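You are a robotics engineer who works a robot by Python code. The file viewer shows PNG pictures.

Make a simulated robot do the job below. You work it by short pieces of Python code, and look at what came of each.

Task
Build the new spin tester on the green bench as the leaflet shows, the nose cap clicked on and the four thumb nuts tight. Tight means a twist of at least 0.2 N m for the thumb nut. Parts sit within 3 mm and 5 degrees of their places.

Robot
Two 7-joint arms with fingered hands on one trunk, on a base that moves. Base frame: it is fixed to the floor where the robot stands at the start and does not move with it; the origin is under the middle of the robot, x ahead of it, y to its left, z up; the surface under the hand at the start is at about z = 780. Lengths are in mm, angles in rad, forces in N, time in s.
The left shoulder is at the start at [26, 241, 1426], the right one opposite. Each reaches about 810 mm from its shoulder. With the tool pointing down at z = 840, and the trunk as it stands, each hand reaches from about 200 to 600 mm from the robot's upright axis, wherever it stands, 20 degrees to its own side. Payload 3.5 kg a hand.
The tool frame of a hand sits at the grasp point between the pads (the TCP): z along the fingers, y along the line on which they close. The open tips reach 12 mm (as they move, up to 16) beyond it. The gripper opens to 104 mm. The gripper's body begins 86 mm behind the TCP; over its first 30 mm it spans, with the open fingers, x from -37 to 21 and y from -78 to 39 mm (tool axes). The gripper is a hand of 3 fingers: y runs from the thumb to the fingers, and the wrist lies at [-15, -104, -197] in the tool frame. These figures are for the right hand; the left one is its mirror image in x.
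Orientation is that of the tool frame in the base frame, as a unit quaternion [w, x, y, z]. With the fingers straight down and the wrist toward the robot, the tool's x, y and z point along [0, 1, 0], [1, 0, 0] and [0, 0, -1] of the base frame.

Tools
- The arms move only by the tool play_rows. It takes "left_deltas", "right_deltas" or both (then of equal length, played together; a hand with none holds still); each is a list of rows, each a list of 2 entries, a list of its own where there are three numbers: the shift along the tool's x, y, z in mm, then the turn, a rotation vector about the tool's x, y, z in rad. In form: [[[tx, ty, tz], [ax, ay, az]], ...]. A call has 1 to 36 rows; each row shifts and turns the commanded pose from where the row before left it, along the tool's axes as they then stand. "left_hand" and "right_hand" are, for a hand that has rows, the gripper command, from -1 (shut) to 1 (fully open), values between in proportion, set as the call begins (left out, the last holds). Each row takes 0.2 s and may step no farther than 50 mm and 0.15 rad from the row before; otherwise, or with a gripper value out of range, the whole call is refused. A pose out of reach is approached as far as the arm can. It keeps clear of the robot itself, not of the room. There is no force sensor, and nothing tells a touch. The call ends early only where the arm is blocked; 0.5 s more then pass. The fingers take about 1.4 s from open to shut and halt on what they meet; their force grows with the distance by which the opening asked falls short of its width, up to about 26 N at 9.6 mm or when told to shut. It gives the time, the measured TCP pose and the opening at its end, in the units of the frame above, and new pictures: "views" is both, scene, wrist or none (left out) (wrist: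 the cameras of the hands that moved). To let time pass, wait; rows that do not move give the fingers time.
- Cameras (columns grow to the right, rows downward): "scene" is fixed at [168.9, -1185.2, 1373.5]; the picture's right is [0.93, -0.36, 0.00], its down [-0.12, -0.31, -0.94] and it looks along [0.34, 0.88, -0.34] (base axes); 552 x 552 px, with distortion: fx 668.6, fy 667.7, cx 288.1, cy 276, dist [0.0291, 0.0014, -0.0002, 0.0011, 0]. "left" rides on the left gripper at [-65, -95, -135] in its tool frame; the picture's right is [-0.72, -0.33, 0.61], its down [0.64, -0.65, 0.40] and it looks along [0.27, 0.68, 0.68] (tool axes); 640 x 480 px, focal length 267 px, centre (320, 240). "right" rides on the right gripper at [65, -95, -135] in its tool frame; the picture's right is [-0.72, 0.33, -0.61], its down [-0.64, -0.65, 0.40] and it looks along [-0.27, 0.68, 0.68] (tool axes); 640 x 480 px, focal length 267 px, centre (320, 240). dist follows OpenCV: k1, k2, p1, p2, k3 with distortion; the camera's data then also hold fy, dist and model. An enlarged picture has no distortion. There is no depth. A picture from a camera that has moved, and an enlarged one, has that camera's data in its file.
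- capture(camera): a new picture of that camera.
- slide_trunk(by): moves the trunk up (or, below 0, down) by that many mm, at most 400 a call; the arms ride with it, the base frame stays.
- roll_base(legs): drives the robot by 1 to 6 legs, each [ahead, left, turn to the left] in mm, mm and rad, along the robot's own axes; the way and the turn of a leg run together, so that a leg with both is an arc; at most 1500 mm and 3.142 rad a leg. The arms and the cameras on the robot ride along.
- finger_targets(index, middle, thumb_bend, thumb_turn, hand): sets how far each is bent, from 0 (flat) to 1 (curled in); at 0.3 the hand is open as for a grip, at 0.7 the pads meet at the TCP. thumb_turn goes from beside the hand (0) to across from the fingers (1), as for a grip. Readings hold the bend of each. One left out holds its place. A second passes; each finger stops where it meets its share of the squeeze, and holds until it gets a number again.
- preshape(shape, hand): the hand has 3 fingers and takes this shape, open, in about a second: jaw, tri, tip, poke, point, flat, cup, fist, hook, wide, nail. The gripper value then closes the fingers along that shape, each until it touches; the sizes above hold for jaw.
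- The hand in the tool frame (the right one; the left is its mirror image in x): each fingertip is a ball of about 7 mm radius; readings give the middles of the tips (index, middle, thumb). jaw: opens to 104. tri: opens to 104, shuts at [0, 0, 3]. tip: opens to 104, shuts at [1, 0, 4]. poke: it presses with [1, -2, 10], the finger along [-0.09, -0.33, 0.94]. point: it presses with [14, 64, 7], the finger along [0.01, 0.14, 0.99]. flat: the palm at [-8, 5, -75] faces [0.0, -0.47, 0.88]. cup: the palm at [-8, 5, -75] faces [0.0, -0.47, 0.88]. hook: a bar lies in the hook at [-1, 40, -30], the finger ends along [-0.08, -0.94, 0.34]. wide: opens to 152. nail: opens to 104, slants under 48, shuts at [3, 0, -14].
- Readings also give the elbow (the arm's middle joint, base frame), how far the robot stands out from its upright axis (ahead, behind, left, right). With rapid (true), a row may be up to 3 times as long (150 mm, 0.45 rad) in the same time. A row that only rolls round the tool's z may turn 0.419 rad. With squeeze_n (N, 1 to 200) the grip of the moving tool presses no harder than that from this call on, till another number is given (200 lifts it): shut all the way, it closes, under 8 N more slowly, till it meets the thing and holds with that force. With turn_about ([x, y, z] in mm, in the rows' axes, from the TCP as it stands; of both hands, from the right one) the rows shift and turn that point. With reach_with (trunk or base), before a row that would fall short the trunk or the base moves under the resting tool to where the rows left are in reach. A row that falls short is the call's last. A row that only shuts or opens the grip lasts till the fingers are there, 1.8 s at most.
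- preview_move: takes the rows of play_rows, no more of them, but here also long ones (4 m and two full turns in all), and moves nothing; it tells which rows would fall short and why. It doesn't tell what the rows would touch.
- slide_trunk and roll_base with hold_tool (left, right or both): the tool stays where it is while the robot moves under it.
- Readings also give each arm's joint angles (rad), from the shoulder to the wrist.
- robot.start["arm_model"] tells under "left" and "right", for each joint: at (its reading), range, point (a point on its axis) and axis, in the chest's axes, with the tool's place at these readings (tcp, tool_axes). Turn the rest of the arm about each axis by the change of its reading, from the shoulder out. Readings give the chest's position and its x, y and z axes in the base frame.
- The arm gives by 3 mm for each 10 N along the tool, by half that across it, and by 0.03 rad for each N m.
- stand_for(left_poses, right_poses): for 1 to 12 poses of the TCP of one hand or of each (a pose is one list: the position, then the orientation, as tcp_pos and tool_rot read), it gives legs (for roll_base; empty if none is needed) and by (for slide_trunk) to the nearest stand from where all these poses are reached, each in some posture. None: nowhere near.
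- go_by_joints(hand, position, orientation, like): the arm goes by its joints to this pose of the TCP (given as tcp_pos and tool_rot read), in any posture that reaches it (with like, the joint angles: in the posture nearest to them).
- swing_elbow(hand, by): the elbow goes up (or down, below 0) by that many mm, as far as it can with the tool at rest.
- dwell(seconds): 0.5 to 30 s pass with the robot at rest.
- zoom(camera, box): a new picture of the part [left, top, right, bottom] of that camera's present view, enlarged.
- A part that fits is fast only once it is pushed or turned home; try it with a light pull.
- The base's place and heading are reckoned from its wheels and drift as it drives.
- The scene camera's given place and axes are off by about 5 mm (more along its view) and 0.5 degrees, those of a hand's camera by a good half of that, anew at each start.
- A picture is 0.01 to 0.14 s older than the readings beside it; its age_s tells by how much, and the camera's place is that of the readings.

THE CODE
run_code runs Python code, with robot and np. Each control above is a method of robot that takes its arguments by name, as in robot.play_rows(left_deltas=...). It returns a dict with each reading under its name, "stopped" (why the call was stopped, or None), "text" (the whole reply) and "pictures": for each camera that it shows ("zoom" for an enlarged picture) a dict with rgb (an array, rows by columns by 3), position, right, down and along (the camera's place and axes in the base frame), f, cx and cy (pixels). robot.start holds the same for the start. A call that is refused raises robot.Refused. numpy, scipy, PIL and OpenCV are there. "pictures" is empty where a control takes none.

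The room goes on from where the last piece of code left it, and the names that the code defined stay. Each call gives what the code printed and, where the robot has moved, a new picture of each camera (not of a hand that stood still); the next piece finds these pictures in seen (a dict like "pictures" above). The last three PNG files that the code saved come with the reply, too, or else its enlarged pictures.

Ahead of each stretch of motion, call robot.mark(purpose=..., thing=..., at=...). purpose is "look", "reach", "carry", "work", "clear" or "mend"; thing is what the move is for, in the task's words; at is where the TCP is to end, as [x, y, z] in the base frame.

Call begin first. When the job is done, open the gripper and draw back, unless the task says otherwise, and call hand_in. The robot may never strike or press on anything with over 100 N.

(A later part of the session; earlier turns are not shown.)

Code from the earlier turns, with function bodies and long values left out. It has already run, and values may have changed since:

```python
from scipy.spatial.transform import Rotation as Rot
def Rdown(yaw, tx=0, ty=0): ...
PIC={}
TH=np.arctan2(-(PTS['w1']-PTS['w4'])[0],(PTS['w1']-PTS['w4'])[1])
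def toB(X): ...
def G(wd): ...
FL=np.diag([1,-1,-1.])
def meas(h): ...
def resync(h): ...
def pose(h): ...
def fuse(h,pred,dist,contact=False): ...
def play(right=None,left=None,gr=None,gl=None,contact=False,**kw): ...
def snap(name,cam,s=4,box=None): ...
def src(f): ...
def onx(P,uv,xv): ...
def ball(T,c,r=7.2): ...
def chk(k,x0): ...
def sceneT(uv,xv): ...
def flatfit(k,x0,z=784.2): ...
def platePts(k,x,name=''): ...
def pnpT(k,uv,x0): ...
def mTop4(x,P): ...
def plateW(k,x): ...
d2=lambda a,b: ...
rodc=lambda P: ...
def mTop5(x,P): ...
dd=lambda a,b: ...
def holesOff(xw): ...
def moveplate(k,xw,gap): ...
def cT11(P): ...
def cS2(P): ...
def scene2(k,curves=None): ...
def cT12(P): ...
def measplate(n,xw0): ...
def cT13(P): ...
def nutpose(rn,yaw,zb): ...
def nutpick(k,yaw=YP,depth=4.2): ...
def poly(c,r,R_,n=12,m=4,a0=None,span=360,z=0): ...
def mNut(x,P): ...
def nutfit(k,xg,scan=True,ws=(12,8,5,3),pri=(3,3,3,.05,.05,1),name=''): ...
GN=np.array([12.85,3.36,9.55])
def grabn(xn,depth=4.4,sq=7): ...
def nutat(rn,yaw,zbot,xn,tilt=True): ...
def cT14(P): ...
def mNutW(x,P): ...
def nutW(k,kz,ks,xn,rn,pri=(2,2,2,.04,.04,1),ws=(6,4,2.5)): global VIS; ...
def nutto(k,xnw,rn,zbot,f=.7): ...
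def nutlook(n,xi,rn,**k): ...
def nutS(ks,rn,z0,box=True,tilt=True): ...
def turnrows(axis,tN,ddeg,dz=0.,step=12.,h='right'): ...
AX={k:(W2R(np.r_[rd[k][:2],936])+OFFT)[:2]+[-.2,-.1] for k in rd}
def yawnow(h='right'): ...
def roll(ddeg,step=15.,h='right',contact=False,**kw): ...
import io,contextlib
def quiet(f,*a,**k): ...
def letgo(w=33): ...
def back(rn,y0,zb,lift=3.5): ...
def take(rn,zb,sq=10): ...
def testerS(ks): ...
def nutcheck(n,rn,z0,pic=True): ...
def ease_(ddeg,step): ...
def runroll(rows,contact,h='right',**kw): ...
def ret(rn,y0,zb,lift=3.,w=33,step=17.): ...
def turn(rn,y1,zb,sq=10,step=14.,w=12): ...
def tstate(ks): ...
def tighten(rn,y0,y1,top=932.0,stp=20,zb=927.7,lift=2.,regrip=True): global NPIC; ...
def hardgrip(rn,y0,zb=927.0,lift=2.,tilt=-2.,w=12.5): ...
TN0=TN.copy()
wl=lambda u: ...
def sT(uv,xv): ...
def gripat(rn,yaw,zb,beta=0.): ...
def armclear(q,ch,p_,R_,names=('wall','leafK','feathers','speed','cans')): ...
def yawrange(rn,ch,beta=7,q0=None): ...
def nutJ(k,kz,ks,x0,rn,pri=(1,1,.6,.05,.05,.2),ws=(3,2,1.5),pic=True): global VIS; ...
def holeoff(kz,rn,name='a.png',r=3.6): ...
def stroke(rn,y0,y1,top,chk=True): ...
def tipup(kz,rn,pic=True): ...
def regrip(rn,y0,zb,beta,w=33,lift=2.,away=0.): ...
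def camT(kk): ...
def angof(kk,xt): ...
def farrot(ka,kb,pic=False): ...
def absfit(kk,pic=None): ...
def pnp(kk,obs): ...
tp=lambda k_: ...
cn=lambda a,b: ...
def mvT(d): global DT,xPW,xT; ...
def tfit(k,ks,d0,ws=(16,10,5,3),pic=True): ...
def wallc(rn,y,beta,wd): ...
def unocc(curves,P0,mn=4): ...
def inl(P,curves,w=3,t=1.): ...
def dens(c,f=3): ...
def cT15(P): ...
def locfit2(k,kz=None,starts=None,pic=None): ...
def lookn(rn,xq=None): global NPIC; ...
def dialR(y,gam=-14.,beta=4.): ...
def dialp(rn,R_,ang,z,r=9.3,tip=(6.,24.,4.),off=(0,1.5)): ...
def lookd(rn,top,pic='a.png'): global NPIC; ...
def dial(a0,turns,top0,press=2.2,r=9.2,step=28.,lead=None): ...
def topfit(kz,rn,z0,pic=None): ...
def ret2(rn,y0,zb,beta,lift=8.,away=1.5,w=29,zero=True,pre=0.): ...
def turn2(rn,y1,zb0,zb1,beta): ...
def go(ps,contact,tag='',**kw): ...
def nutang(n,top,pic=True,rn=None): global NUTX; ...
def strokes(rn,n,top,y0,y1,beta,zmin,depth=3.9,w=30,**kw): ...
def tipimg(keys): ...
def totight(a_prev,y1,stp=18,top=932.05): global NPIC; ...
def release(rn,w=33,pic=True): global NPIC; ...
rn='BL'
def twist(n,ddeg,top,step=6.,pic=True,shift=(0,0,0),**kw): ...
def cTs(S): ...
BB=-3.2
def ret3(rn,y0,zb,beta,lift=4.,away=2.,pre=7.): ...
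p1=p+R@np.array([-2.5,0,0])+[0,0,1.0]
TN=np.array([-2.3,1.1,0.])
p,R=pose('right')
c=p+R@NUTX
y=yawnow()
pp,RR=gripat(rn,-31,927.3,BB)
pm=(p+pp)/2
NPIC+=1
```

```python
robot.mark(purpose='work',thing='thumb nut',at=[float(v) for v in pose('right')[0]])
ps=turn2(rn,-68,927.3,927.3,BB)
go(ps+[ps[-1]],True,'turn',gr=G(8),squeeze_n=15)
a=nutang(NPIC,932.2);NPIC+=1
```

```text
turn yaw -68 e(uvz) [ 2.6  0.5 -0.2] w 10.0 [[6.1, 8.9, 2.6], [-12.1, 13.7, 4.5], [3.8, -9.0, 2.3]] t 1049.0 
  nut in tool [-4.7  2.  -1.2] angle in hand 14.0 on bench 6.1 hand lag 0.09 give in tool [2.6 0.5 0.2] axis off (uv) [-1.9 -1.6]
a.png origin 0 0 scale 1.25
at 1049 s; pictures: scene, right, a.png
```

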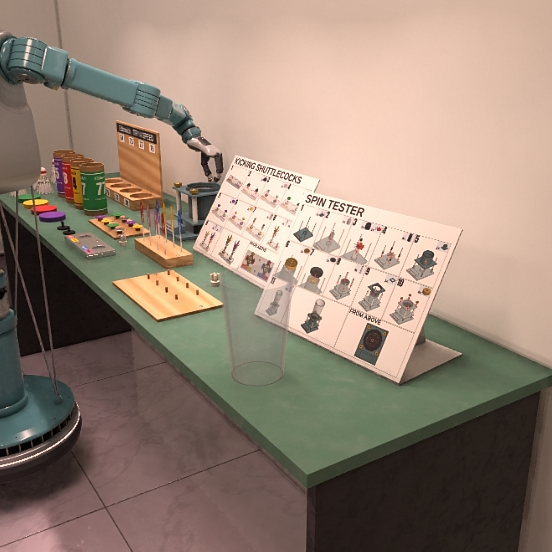

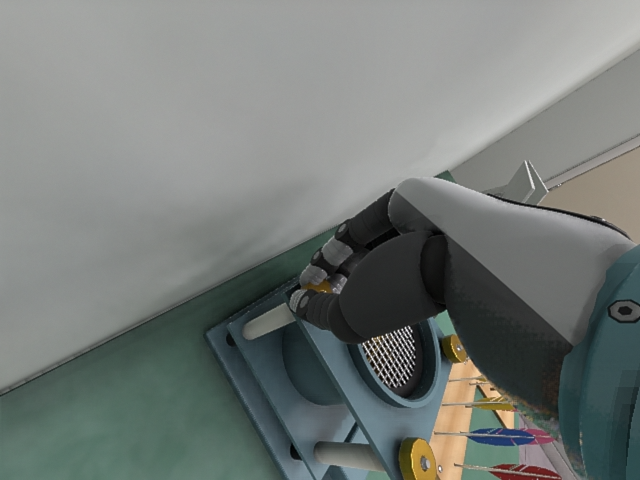

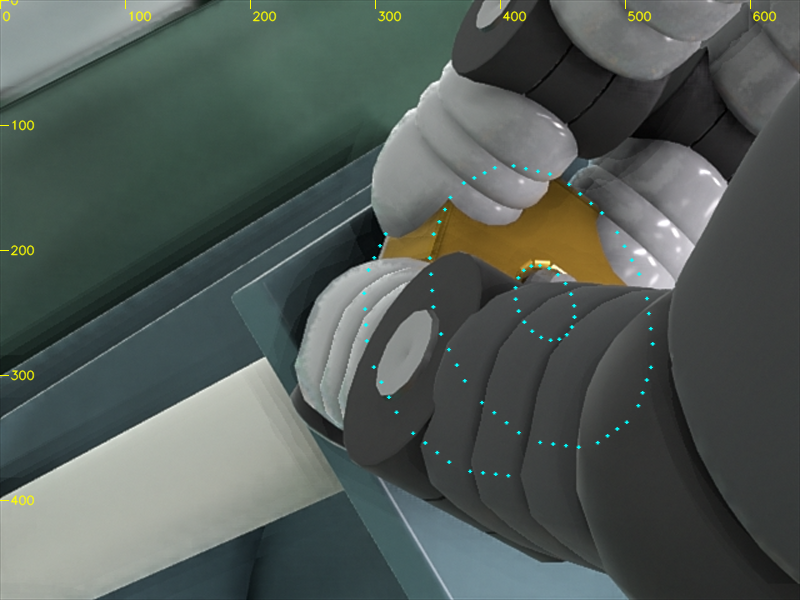

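```python
p,R=pose('right')
go([(p,R),(p,R)],True,'open',gr=G(28))
a=nutang(NPIC,932.2);NPIC+=1
snap('S%d'%NPIC,'scene',6,box=[150,130,242,222]);print('tester',tstate('S%d'%NPIC))
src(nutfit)
```

```text
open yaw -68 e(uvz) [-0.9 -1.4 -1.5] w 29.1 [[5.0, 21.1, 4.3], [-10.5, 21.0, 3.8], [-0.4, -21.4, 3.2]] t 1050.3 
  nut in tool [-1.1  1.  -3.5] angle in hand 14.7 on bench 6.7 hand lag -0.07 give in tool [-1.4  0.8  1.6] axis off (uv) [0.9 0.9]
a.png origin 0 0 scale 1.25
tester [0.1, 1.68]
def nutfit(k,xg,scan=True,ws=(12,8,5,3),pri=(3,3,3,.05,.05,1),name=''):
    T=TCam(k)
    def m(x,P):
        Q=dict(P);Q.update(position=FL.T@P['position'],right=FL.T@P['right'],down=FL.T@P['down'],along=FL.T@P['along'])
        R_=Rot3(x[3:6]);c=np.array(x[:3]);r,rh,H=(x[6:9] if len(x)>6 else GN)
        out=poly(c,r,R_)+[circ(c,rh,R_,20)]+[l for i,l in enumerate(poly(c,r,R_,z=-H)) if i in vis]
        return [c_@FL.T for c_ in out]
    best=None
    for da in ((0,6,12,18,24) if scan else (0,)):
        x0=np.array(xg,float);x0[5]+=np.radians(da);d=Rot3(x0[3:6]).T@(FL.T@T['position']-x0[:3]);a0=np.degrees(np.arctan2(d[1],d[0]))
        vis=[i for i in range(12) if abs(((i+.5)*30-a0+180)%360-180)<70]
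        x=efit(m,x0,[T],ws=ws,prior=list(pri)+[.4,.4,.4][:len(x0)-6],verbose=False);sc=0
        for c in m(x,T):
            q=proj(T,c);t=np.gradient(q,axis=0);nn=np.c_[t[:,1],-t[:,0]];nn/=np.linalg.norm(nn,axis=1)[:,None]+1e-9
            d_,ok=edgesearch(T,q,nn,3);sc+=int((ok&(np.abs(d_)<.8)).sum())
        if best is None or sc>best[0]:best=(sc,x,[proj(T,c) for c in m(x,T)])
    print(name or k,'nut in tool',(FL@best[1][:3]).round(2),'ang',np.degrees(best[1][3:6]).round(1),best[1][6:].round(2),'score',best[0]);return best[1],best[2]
at 1050 s; pictures: scene, right, a.png
```

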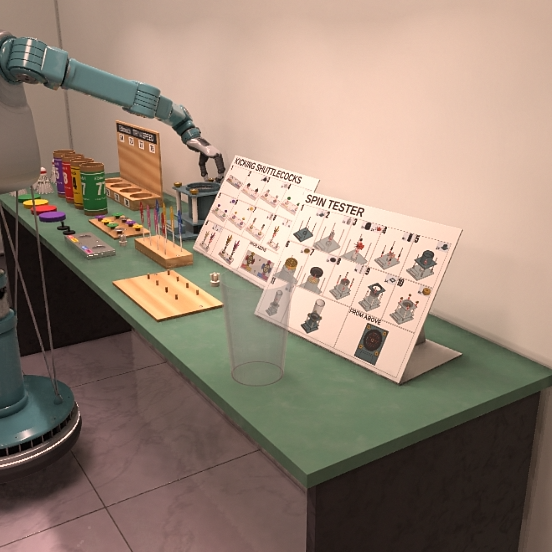

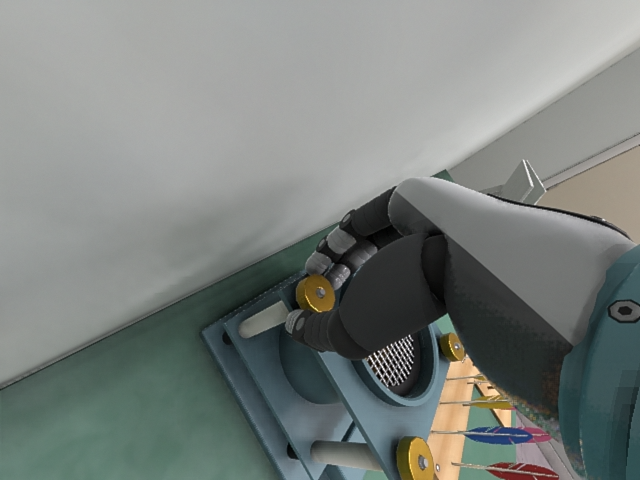

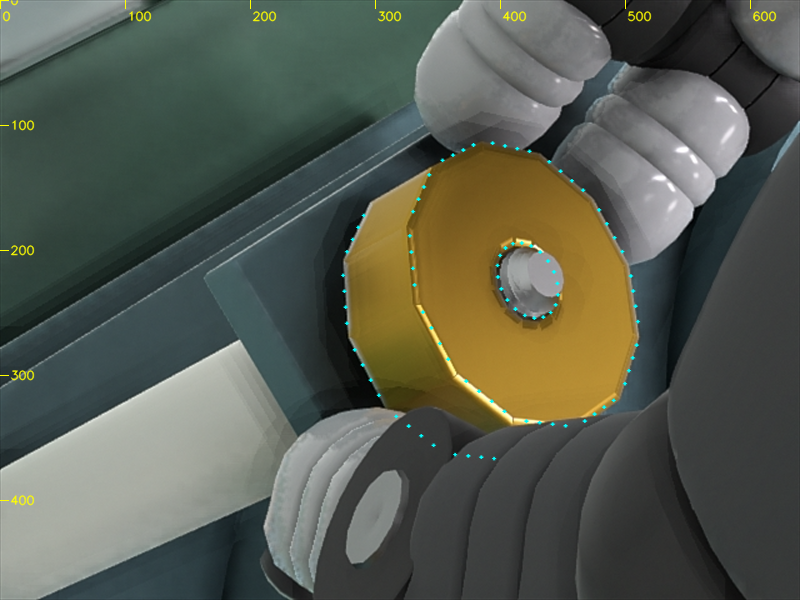

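```python
print(NPIC,GN)
from PIL import Image
ks=[k for k in ['R%dz'%i for i in range(NPIC-12,NPIC)] if k in PIC]
print(ks)
ims=[]
for k in ks:
    im=PIC[k]['rgb'];ims.append(np.array(Image.fromarray(im[90:330,180:460]).resize((350,300))))
while len(ims)%4:ims.append(np.zeros_like(ims[0]))
Image.fromarray(np.vstack([np.hstack(ims[i:i+4]) for i in range(0,len(ims),4)])).save('a.png')
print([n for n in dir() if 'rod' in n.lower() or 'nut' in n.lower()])
```

```text
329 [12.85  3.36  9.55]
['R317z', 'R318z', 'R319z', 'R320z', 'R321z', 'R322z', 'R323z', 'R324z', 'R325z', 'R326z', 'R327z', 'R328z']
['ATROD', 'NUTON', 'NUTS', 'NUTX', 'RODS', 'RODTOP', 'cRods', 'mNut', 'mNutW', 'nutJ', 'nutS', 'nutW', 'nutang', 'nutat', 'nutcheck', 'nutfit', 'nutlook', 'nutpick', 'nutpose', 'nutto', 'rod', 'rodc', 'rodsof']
at 1050 s; pictures: a.png
```

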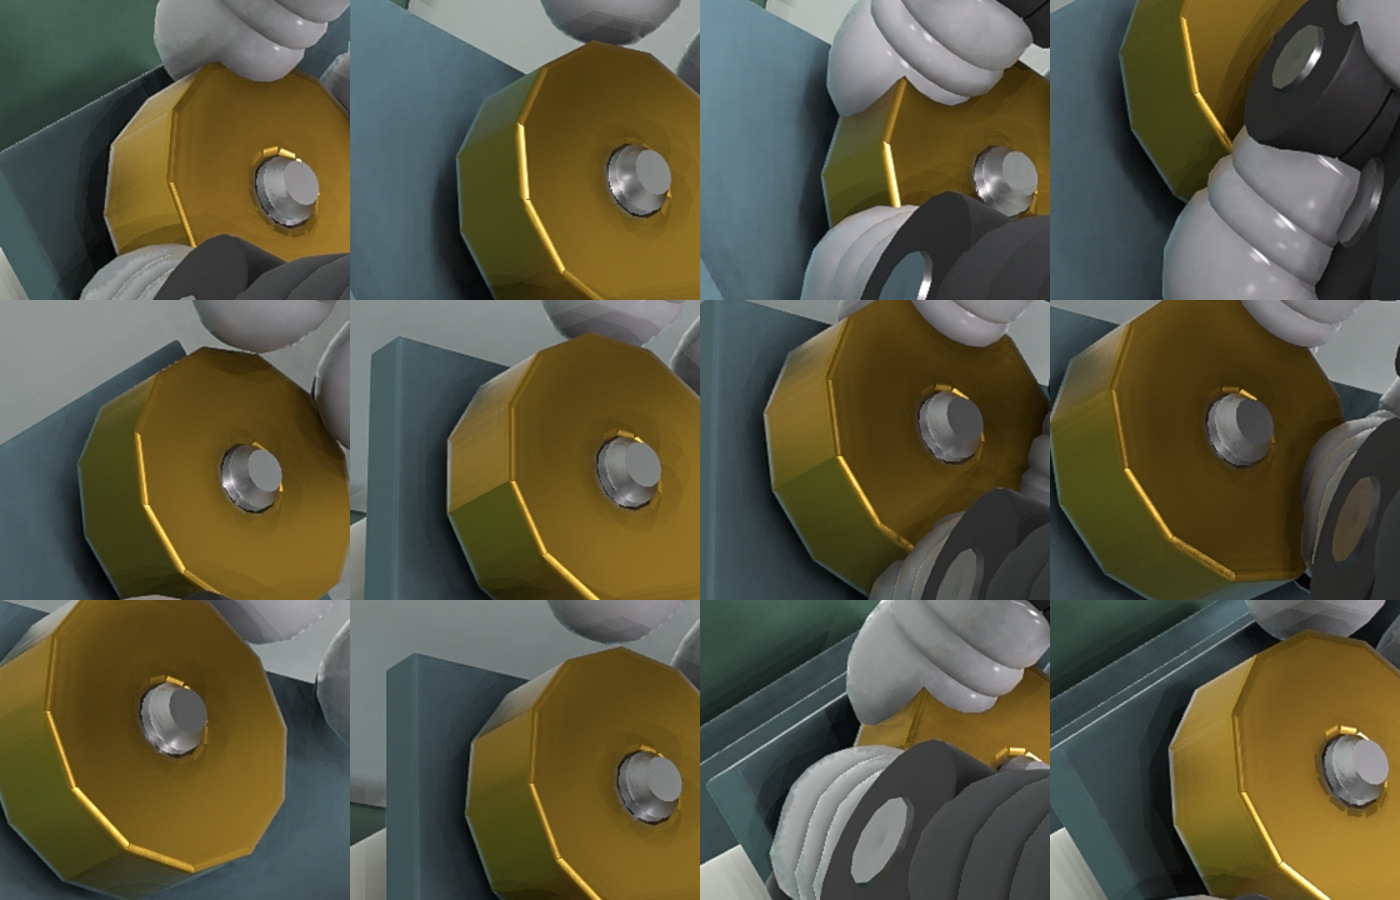

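```python
print(PIC['R327z'].keys());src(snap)
ks=[k for k in ['R%dz'%i for i in range(255,NPIC)] if k in PIC]
print(ks)
from PIL import ImageDraw
ims=[]
for k in ks[-48:]:
    im=Image.fromarray(PIC[k]['rgb']).resize((240,180));ImageDraw.Draw(im).text((3,3),k,fill=(255,255,0));ims.append(np.array(im))
while len(ims)%6:ims.append(np.zeros_like(ims[0]))
Image.fromarray(np.vstack([np.hstack(ims[i:i+6]) for i in range(0,len(ims),6)])).save('a.png')
```

```text
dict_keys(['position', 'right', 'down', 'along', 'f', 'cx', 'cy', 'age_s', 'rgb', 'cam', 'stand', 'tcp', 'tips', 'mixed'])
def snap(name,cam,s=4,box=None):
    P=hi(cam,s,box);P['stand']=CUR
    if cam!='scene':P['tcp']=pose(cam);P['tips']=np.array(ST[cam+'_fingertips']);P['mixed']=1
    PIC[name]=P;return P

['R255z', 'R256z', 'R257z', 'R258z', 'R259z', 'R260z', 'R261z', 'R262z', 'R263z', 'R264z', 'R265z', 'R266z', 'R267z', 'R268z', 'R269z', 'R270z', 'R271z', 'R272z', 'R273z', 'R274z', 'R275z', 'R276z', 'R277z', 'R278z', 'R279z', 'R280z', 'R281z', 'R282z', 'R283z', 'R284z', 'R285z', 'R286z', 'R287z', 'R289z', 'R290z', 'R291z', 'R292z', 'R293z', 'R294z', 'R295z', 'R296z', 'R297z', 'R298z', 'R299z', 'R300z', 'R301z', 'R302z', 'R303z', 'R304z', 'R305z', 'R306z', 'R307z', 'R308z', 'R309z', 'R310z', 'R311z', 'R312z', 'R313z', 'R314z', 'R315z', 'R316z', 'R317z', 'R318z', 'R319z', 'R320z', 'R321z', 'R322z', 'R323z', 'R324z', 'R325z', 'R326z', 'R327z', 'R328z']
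at 1050 s; pictures: a.png
```

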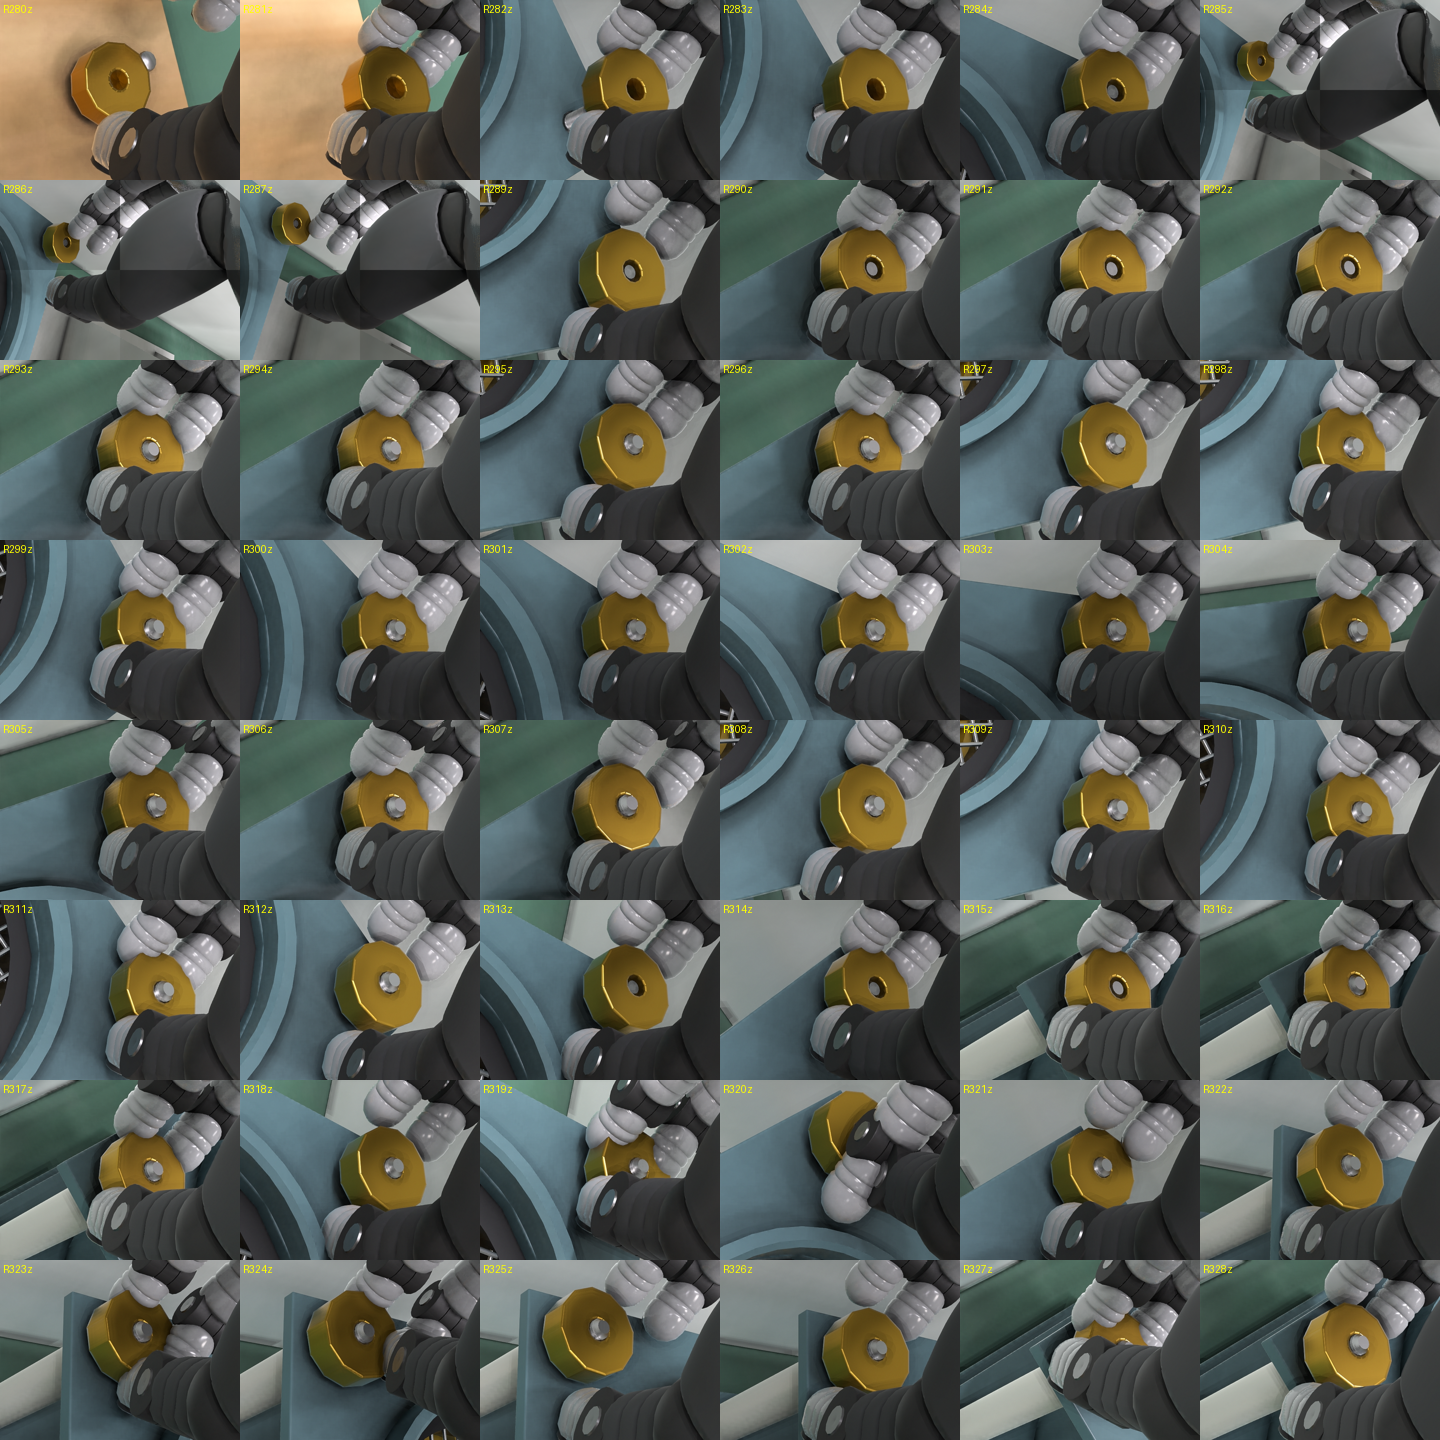

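```python
for i in list(range(293,329)):
    k='R%dz'%i
    if i==320:continue
    p,R=PIC[k]['tcp'];xg=np.zeros(6);xg[:3]=FL.T@np.array([-2,1,-2.] if i not in (323,324,325) else [5+(i-323)*3,0,-2]);up=FL.T@(R.T@[0,0,1.]);xg[3:5]=[-up[1],up[0]]
    try:
        with contextlib.redirect_stdout(io.StringIO()):x,cv_=nutfit(k,xg,pri=(2,2,2,.004,.004,1),ws=(20,12,8,5,3))
    except Exception as ex:print(k,ex);continue
    tt=FL@x[:3];tp=PIC[k]['tips']
    print(i,'nut',tt.round(1),'ang %.0f'%(np.degrees(x[5])%30),'tilt',np.degrees(np.arcsin((R.T@[0,0,1.])[:2])).round(1),'d',np.linalg.norm(tp[:,:2]-tt[:2],axis=1).round(1),'dz',(tp[:,2]-tt[2]).round(1),'x',tp[:,0])
```

```text
293 nut [-2.8  2.6  3.1] ang 23 tilt [0. 2.] d [14.4 15.6 20.7] dz [ 1.8  0.6 -1.5] x [  5.6 -11.3   0.6]
294 nut [-2.8  2.7  3.1] ang 22 tilt [0. 2.] d [16.2 16.  18.5] dz [-0.1  1.  -0.3] x [  6.2 -10.6   1.1]
295 nut [-1.8  2.8  0.4] ang 27 tilt [0.2 1.8] d [19.9 20.3 24.1] dz [3.4 3.3 2.7] x [  6.5 -11.3  -0.1]
296 nut [-2.3  2.8  3.5] ang 25 tilt [0. 2.] d [15.6 15.8 18.8] dz [ 0.7 -0.  -0.3] x [  7.2 -10.9   0.4]
297 nut [-2.   2.9 -0.2] ang 5 tilt [-0.1  2. ] d [21.5 21.  25. ] dz [5.2 4.5 2.9] x [  6.9 -10.6   0.8]
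298 nut [-1.9  2.   0.6] ang 5 tilt [-0.1  2. ] d [15.5 16.6 18.6] dz [3.1 3.1 1.6] x [  6.1 -11.3   0.9]
299 nut [-2.2  1.1 -0.2] ang 6 tilt [0.6 1.9] d [15.  17.6 16.9] dz [3.9 2.8 2.5] x [  4.7 -12.1  -0.2]
300 nut [-3.1  1.6  0.6] ang 13 tilt [1.1 1.6] d [15.3 16.3 18. ] dz [3.5 3.8 1.8] x [  6.7 -12.   -1. ]
301 nut [-3.2  2.1  0.9] ang 17 tilt [1.6 1.2] d [15.  15.8 17.8] dz [3.2 3.5 0.9] x [  6.7 -12.   -3.2]
302 nut [-2.7  1.3  0.2] ang 16 tilt [1.8 0.9] d [15.3 16.7 17.1] dz [3.9 2.6 1.3] x [  6.7 -11.9  -1.2]
303 nut [-2.8  1.1 -0.5] ang 21 tilt [1.9 0.4] d [15.5 16.9 16.6] dz [4.6 3.3 2.4] x [  6.7 -11.9  -1.8]
304 nut [-3.3  1.6 -0.3] ang 25 tilt [2. 0.] d [14.6 16.2 17.1] dz [4.  3.1 2.2] x [  5.7 -11.9  -1.8]
305 nut [-2.   2.2 -0.6] ang 0 tilt [ 2.  -0.3] d [15.5 16.4 17.4] dz [4.2 3.4 3. ] x [  8.9 -11.9  -2.2]
306 nut [-1.9  1.8 -0.6] ang 0 tilt [ 1.9 -0.6] d [15.6 16.8 17.3] dz [4.2 3.4 2.4] x [  8.9 -11.9  -1.2]
307 nut [ 0.8  0.4 -0.6] ang 30 tilt [ 1.9 -0.6] d [17.9 21.  21.1] dz [2.7 3.6 2.4] x [  6.5 -11.   -0.1]
308 nut [-1.4  1.3 -1.2] ang 14 tilt [0.  1.9] d [22.2 22.1 23.7] dz [5.5 5.4 3.8] x [  6.5 -11.    0.1]
309 nut [-3.1  2.   0.1] ang 12 tilt [0.  1.9] d [14.7 15.9 17.6] dz [4.3 4.4 1.7] x [  5.5 -11.1  -0.7]
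310 nut [-4.6  2.3  0.3] ang 29 tilt [0.6 1.8] d [15.4 15.3 18.6] dz [3.4 3.6 1.4] x [  6.3 -10.7  -4.4]
311 nut [-5.7  3.5  1.4] ang 3 tilt [0.8 1.7] d [15.4 14.4 19.9] dz [2.3 2.7 0.3] x [  6.3 -12.6  -4.4]
312 nut [ 0.4  1.2 -0.9] ang 5 tilt [0.8 1.7] d [21.1 23.9 24.5] dz [4.9 4.8 3.3] x [  5.7 -11.7  -1.2]
313 nut [-2.7  2.9 -0. ] ang 9 tilt [0.  5.6] d [20.5 20.9 26.2] dz [4.  3.9 3.5] x [  5.7 -11.    0.1]
314 nut [-3.3  2.9  0.5] ang 11 tilt [0.  5.5] d [16.  15.5 17.8] dz [3.5 2.2 2. ] x [  6.2 -10.8  -0.7]
315 nut [-3.   2.1 -0.8] ang 1 tilt [0.  5.5] d [15.7 16.  18.9] dz [5.  5.2 3.9] x [  5.4 -10.8   1.4]
316 nut [-2.4  2.9 -0.6] ang 4 tilt [0. 5.] d [15.1 16.6 19.4] dz [4.5 4.3 2.5] x [ 6.  -9.7  2.5]
317 nut [-2.5  1.2  0.7] ang 4 tilt [0.  4.6] d [15.7 18.  17. ] dz [3.7 2.8 1.8] x [  6.6 -10.7   0.7]
318 nut [-1.9  1.2 -0.5] ang 15 tilt [-0.2  3.8] d [20.9 21.2 23.8] dz [5.3 4.4 3.2] x [  5.7 -10.4   0.1]
319 nut [-2.3  0.6 -2.9] ang 20 tilt [-0.2  3.8] d [15.  14.3 15.2] dz [7.9 7.7 6.3] x [  7.4 -11.2   0.6]
321 nut [-10.5  13.2  13.9] ang 27 tilt [-0.2  3.8] d [18.2  7.5 36.1] dz [ -9.4  -9.4 -11.1] x [  5.7 -11.1  -0.2]
322 nut [-0.4  0.8 -1.1] ang 10 tilt [0.1 3.4] d [21.6 22.3 23. ] dz [5.6 5.2 4. ] x [  5.7 -11.   -0.1]
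323 nut [ 4.5  1.8 -2.3] ang 18 tilt [0.1 3.4] d [12.  17.2 19.4] dz [7.5 7.3 6.3] x [ 7.5 -9.9 -0.9]
324 nut [ 9.4 -2.2 -2.1] ang 22 tilt [-0.8  3.8] d [14.3 22.  15.6] dz [ 7.3  5.1 -0.1] x [ 10.8 -11.2  -5.8]
325 nut [10.8 -1.7 -1.2] ang 5 tilt [-0.8  3.8] d [24.2 32.3 23.5] dz [5.7 5.6 4. ] x [  5.6 -10.9  -0.3]
326 nut [-2.5  0.9 -1.4] ang 5 tilt [0.  3.1] d [22.6 22.9 22.6] dz [5.9 5.8 4.8] x [  5.6 -10.9  -1.1]
327 nut [-3.1  3.5  1.3] ang 5 tilt [0.  3.2] d [10.7 13.6 14.3] dz [1.3 3.2 1. ] x [  6.1 -12.1   3.8]
328 nut [-1.4  1.3 -3. ] ang 15 tilt [0.  3.2] d [20.8 21.8 22.7] dz [7.3 6.8 6.2] x [  5.  -10.5  -0.4]
at 1050 s; pictures: none, as the robot has not moved
```

```python
TN=np.array([-2.2,2.4,0.]);ZB=930.3
ps=ret3(rn,-31,ZB,BB,lift=2.5,away=1.5)
print([ (round(float(-Rot.from_matrix(Rdown(TH).T@R_).as_euler('ZXY',degrees=True)[0]),1),p_.round(1)) for p_,R_ in ps])
go(ps+[ps[-1]],False,'ret ')
a=nutang(NPIC,932.2);NPIC+=1
```

```text
[(-60.7, array([729.4, 890.4, 935. ])), (-53.3, array([728.9, 890.4, 936. ])), (-46.0, array([728.1, 890.2, 936. ])), (-38.7, array([727.1, 890. , 935.9])), (-31.3, array([726.2, 889.7, 935.9])), (-24.0, array([725.8, 889.5, 935.9])), (-26.8, array([726.6, 889.7, 934.8])), (-29.2, array([727.3, 889.8, 934. ])), (-31.0, array([727.7, 889.9, 933.5]))]
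ret  yaw -31 e(uvz) [ 0.6  0.4 -2.1] w 29.2 [[5.0, 21.1, 4.3], [-10.5, 21.0, 3.8], [-0.4, -21.4, 3.2]] t 1052.5 
  nut in tool [-2.2  2.4 -0. ] angle in hand 7.3 on bench 6.2 hand lag -0.01 give in tool [0.2 0.1 0.6] axis off (uv) [0.2 0.4]
a.png origin 0 0 scale 1.25
at 1053 s; pictures: scene, right, a.png
```

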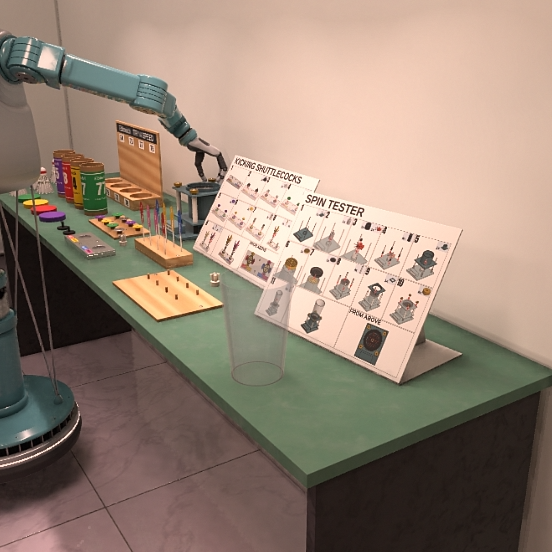

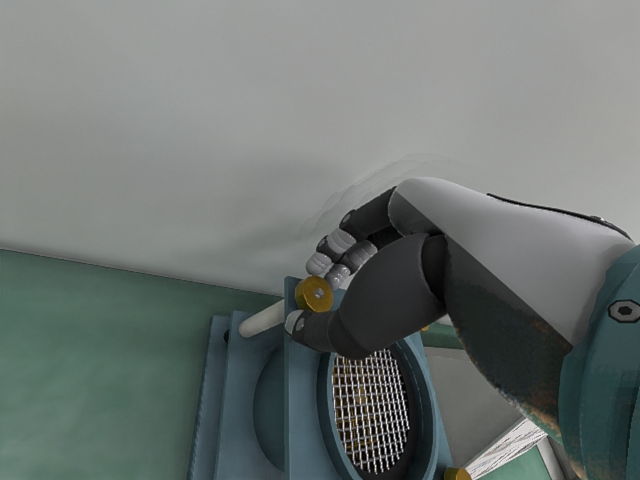

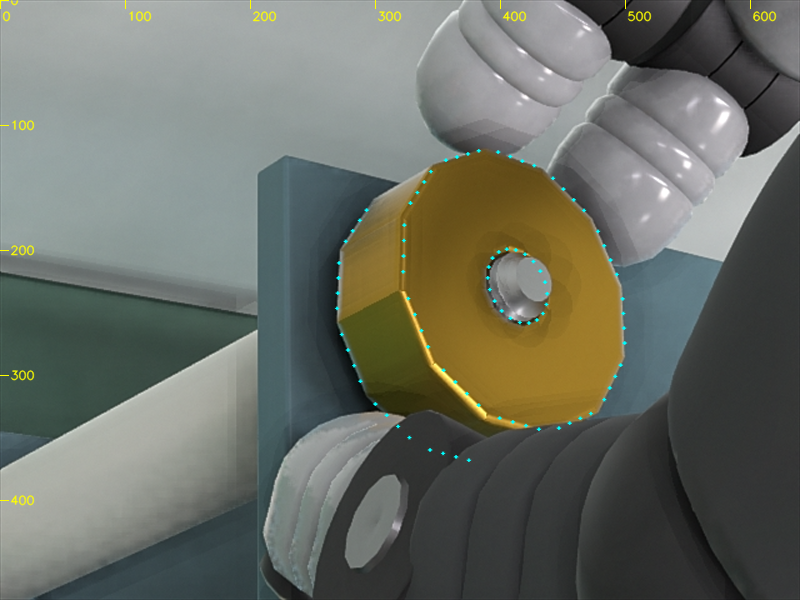

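```python
def stroke(y1,**kw):
    p,R=pose('right');tN=TN+[0,0,3.3];c=p+R@tN;AX[rn]=c[:2].copy()
    ps=turn2(rn,y1,c[2],c[2]-.1,BB);return go(ps+[ps[-1]],True,'turn',**kw)
stroke(-68,gr=G(9),squeeze_n=15)
a=nutang(NPIC,932.15);NPIC+=1
```

```text
turn yaw -68 e(uvz) [ 0.9 -1.  -0.5] w 20.9 [[5.5, 16.3, 2.3], [-11.1, 17.3, 3.7], [-0.1, -16.0, 1.9]] t 1055.0 
  nut in tool [-2.8  2.6 -0.2] angle in hand 14.9 on bench 6.9 hand lag 0.02 give in tool [0.4 1.2 0.6] axis off (uv) [-0.6 -0.2]
a.png origin 0 0 scale 1.25
at 1057 s; pictures: scene, right, a.png
```

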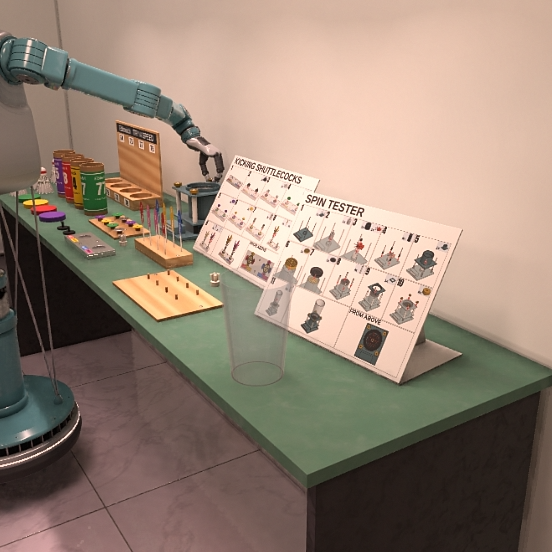

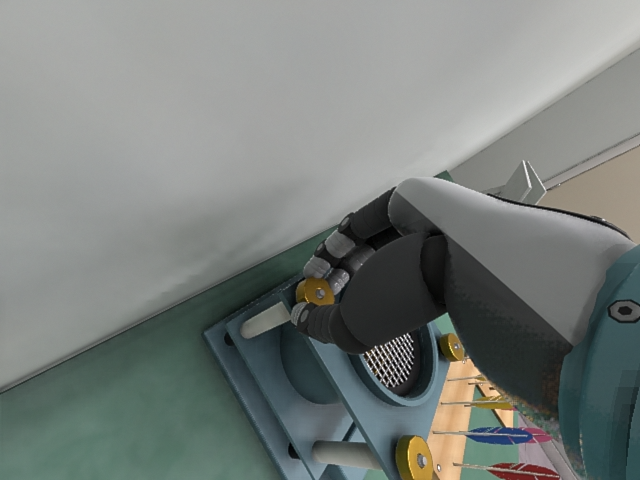

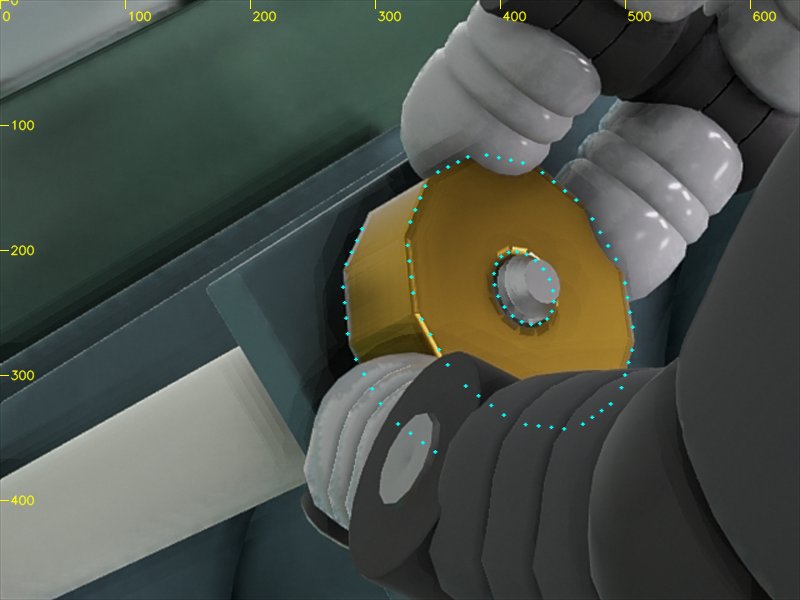

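```python
def back(y0,sh=(0,0,0),w=28):
    p,R=pose('right');tN=TN+[0,0,3.3];c=p+R@tN+gripat(rn,y0,0,BB)[1]@np.array(sh,float);AX[rn]=c[:2].copy()
    ps=[(p,R)]+ret3(rn,y0,c[2],BB,lift=2.5,away=1.5);return go(ps+[ps[-1]],True,'back',gr=G(w))
back(-31)
a=nutang(NPIC,932.1);NPIC+=1
if np.abs(NUTX-[-2.2,2.4,0]).max()<.8:
    stroke(-68,gr=G(9),squeeze_n=15)
    a=nutang(NPIC,932.05);NPIC+=1
```

```text
back yaw -31 e(uvz) [ 0.4 -0.5 -0.5] w 29.1 [[5.5, 20.9, 4.1], [-10.9, 20.9, 4.4], [-0.5, -21.0, 1.5]] t 1060.1 
  nut in tool [-2.3  2.2 -0.4] angle in hand 8.3 on bench 7.2 hand lag -0.07 give in tool [-0.3  0.6  0.5] axis off (uv) [-0.4  0.1]
a.png origin 0 0 scale 1.25
turn yaw -68 e(uvz) [-0.1 -2.3 -0.4] w 19.0 [[5.5, 14.4, 3.2], [-12.0, 16.4, 4.4], [0.4, -15.2, 2.4]] t 1062.4 
  nut in tool [-2.8  2.  -0. ] angle in hand 15.7 on bench 7.7 hand lag 0.03 give in tool [-1.1  2.1  0.5] axis off (uv) [-0.8  0.3]
a.png origin 0 0 scale 1.25
at 1062 s; pictures: scene, a.png
```

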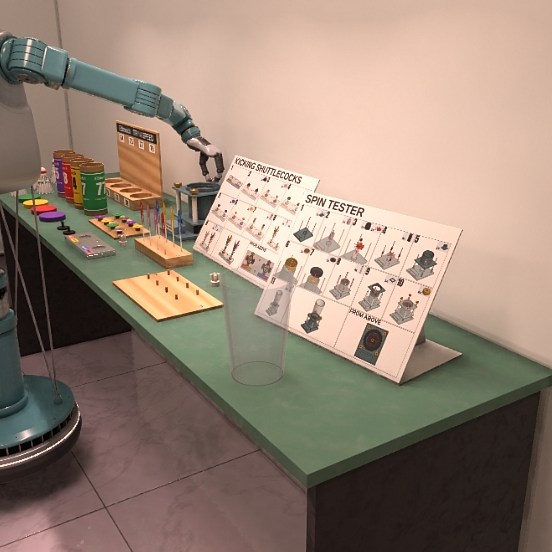

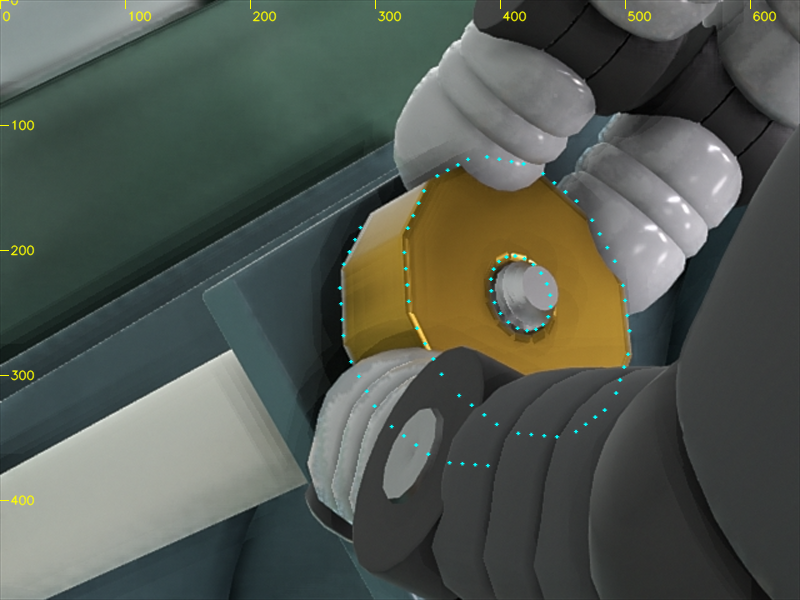

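```python
back(-31,sh=(0,-.3,-.3))
a=nutang(NPIC,932.05);NPIC+=1
if np.abs(NUTX-[-2.2,2.4,0]).max()<.9:
    stroke(-47,gr=G(9),squeeze_n=15)
    a=nutang(NPIC,932.05);NPIC+=1
```

```text
back yaw -31 e(uvz) [-0.6 -1.2 -0.3] w 28.0 [[5.2, 21.1, 4.1], [-11.2, 20.3, 4.0], [-0.5, -21.2, 3.1]] t 1065.4 
  nut in tool [-1.2  1.9 -0.5] angle in hand 5.0 on bench 4.0 hand lag -0.00 give in tool [-1.3  0.   0.3] axis off (uv) [-0.2  1.2]
a.png origin 0 0 scale 1.25
at 1065 s; pictures: scene, right, a.png
```

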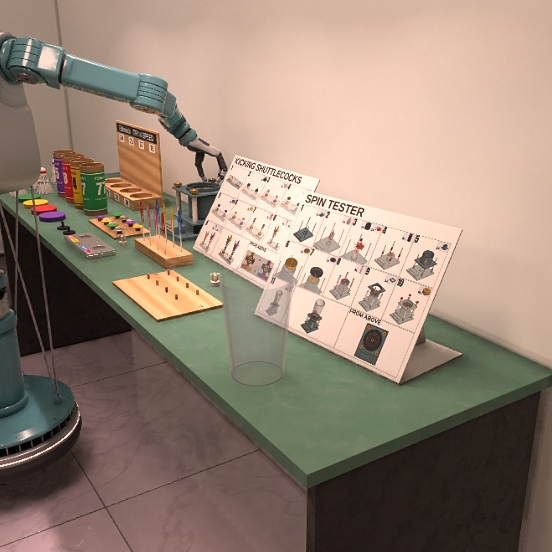

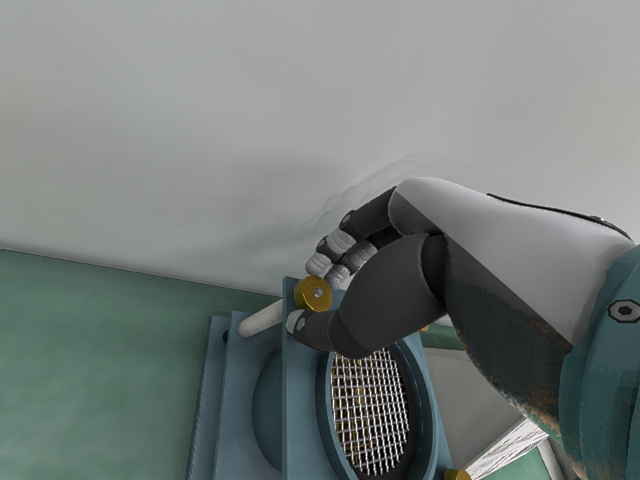

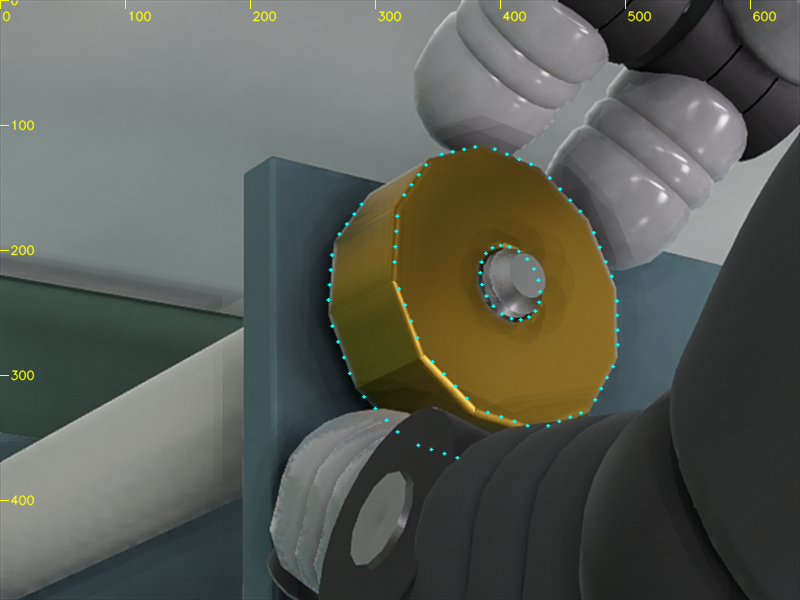

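```python
def nudge(tgt=(-2.2,2.4,0.1)):
    p,R=pose('right');d=NUTX-np.array(tgt);go([(p+R@d,R)],True,'nudge')
nudge()
a=nutang(NPIC,932.05);NPIC+=1
if np.abs(NUTX-[-2.2,2.4,0]).max()<.8:
    stroke(-47,gr=G(9),squeeze_n=15)
    a=nutang(NPIC,932.05);NPIC+=1
```

```text
nudge yaw -31 e(uvz) [-1.1 -0.7 -0.8] w 28.0 [[5.2, 21.1, 4.1], [-11.2, 20.3, 4.0], [-0.5, -21.2, 3.1]] t 1065.9 
  nut in tool [-1.9  2.2 -0.5] angle in hand 5.1 on bench 4.1 hand lag -0.03 give in tool [-1.2 -0.7  0.7] axis off (uv) [-0.2  1.5]
a.png origin 0 0 scale 1.25
turn yaw -47 e(uvz) [ 0.8 -1.7 -0.7] w 17.7 [[7.3, 14.8, 4.3], [-10.9, 18.0, 3.2], [-1.4, -14.7, 1.8]] t 1067.8 
  nut in tool [-3.8  3.   0.5] angle in hand 13.4 on bench 26.8 hand lag 0.33 give in tool [-0.6  1.7  0.8] axis off (uv) [-0.9 -1.5]
a.png origin 0 0 scale 1.25
at 1068 s; pictures: scene, right, a.png
```

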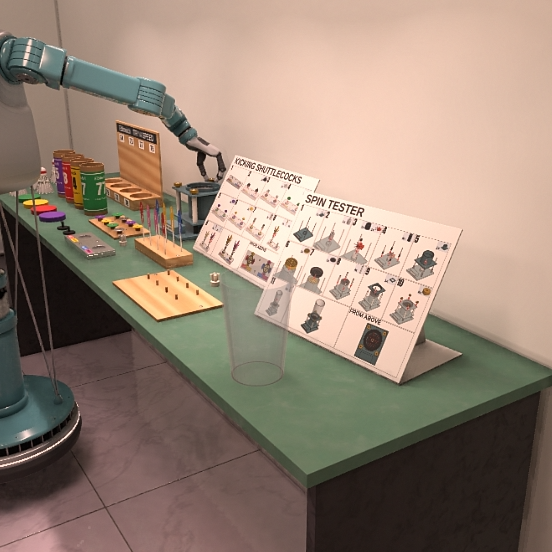

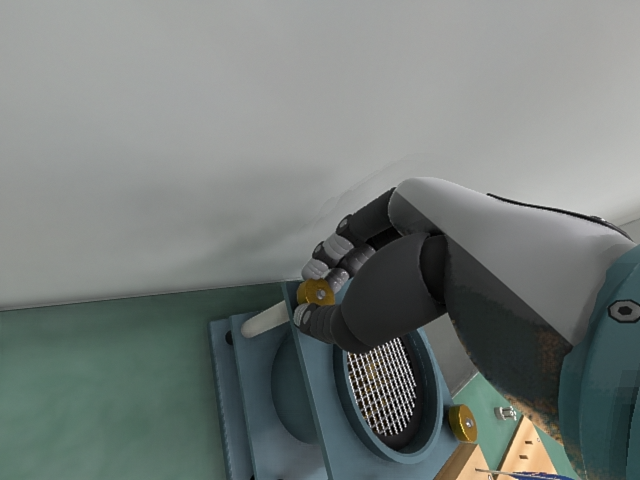

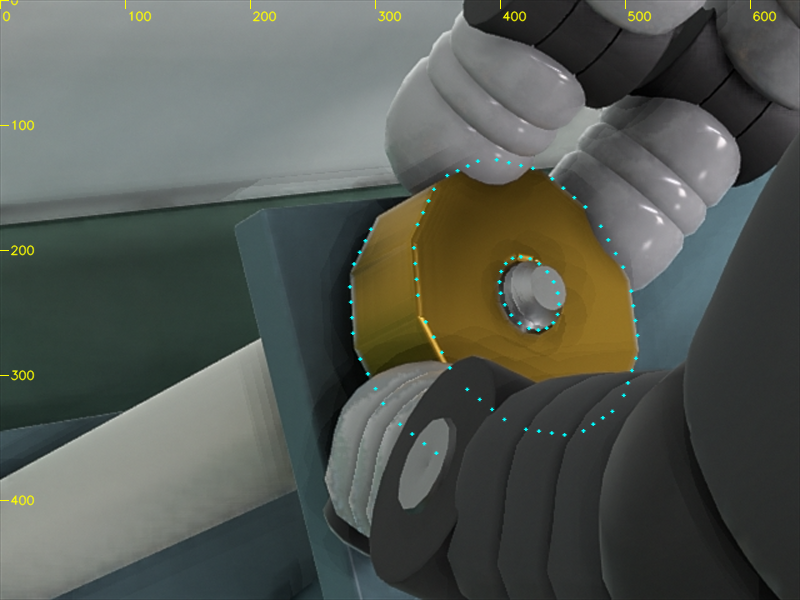

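```python
a=twist(NPIC,-10,932.05,5.,shift=(-.4,0,0),gr=-1.,squeeze_n=200);NPIC+=1
```

```text
twist yaw -57 e(uvz) [ 1.7 -0.4 -0.4] w 15.8 [[7.0, 13.8, 4.6], [-10.9, 18.0, 3.2], [-1.4, -14.7, 1.8]] t 1068.7 
  nut in tool [-3.5  3.   0.5] angle in hand 13.4 on bench 16.8 hand lag 0.40 give in tool [1.2 1.3 0.5] axis off (uv) [-1.1 -1.4]
a.png origin 0 0 scale 1.25
  tester [-0.4, 1.42]
at 1069 s; pictures: scene, right, a.png
```

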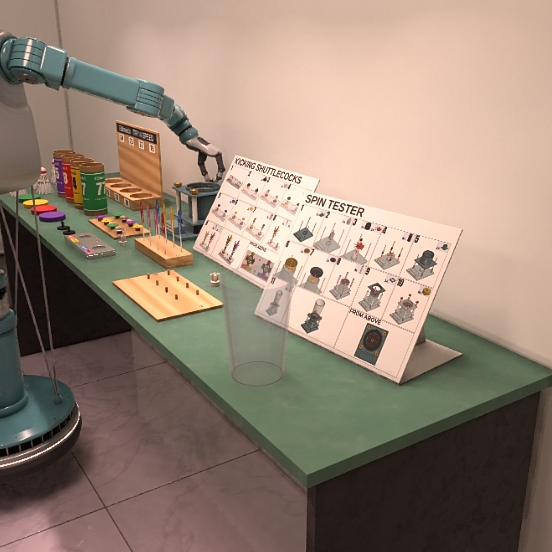

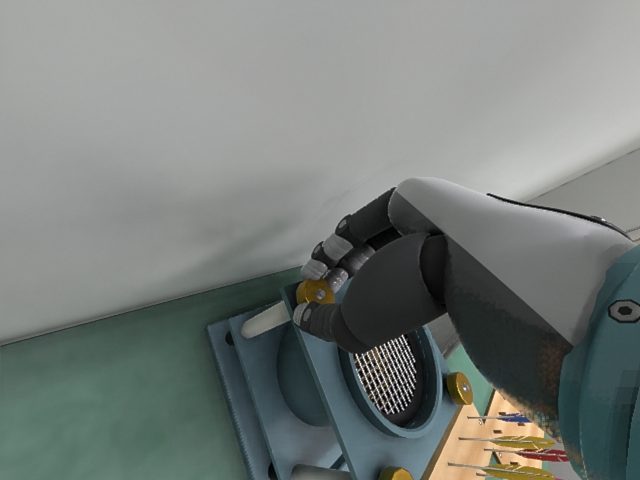

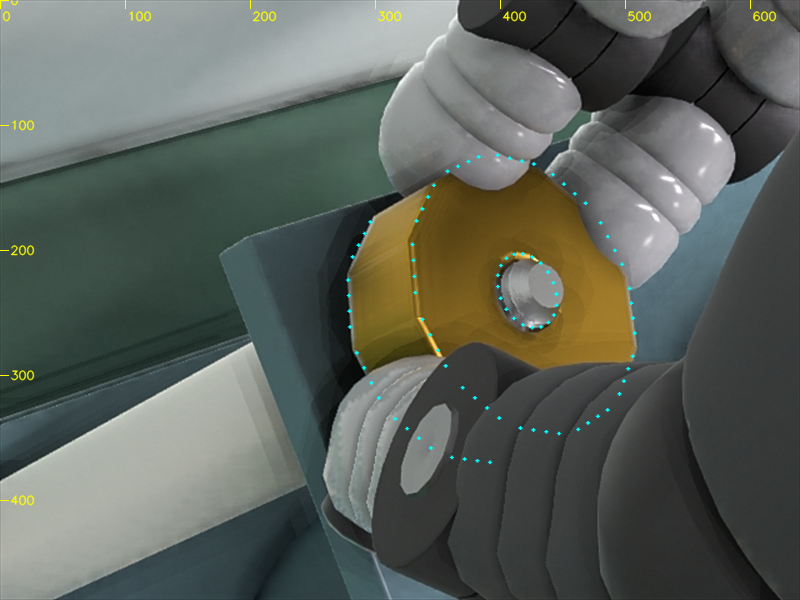

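```python
a=twist(NPIC,-11,932.05,5.5,shift=(-.3,0,0));NPIC+=1
```

```text
twist yaw -68 e(uvz) [ 0.9 -1.1 -1. ] w 15.7 [[7.0, 13.8, 4.6], [-10.9, 18.0, 3.2], [-1.4, -14.7, 1.8]] t 1069.7 
  nut in tool [-3.4  3.1  0.2] angle in hand 17.4 on bench 9.9 hand lag 0.51 give in tool [0.4 1.3 1.1] axis off (uv) [-1.5 -1.4]
a.png origin 0 0 scale 1.25
  tester [-0.41, 1.43]
at 1070 s; pictures: scene, right, a.png
```

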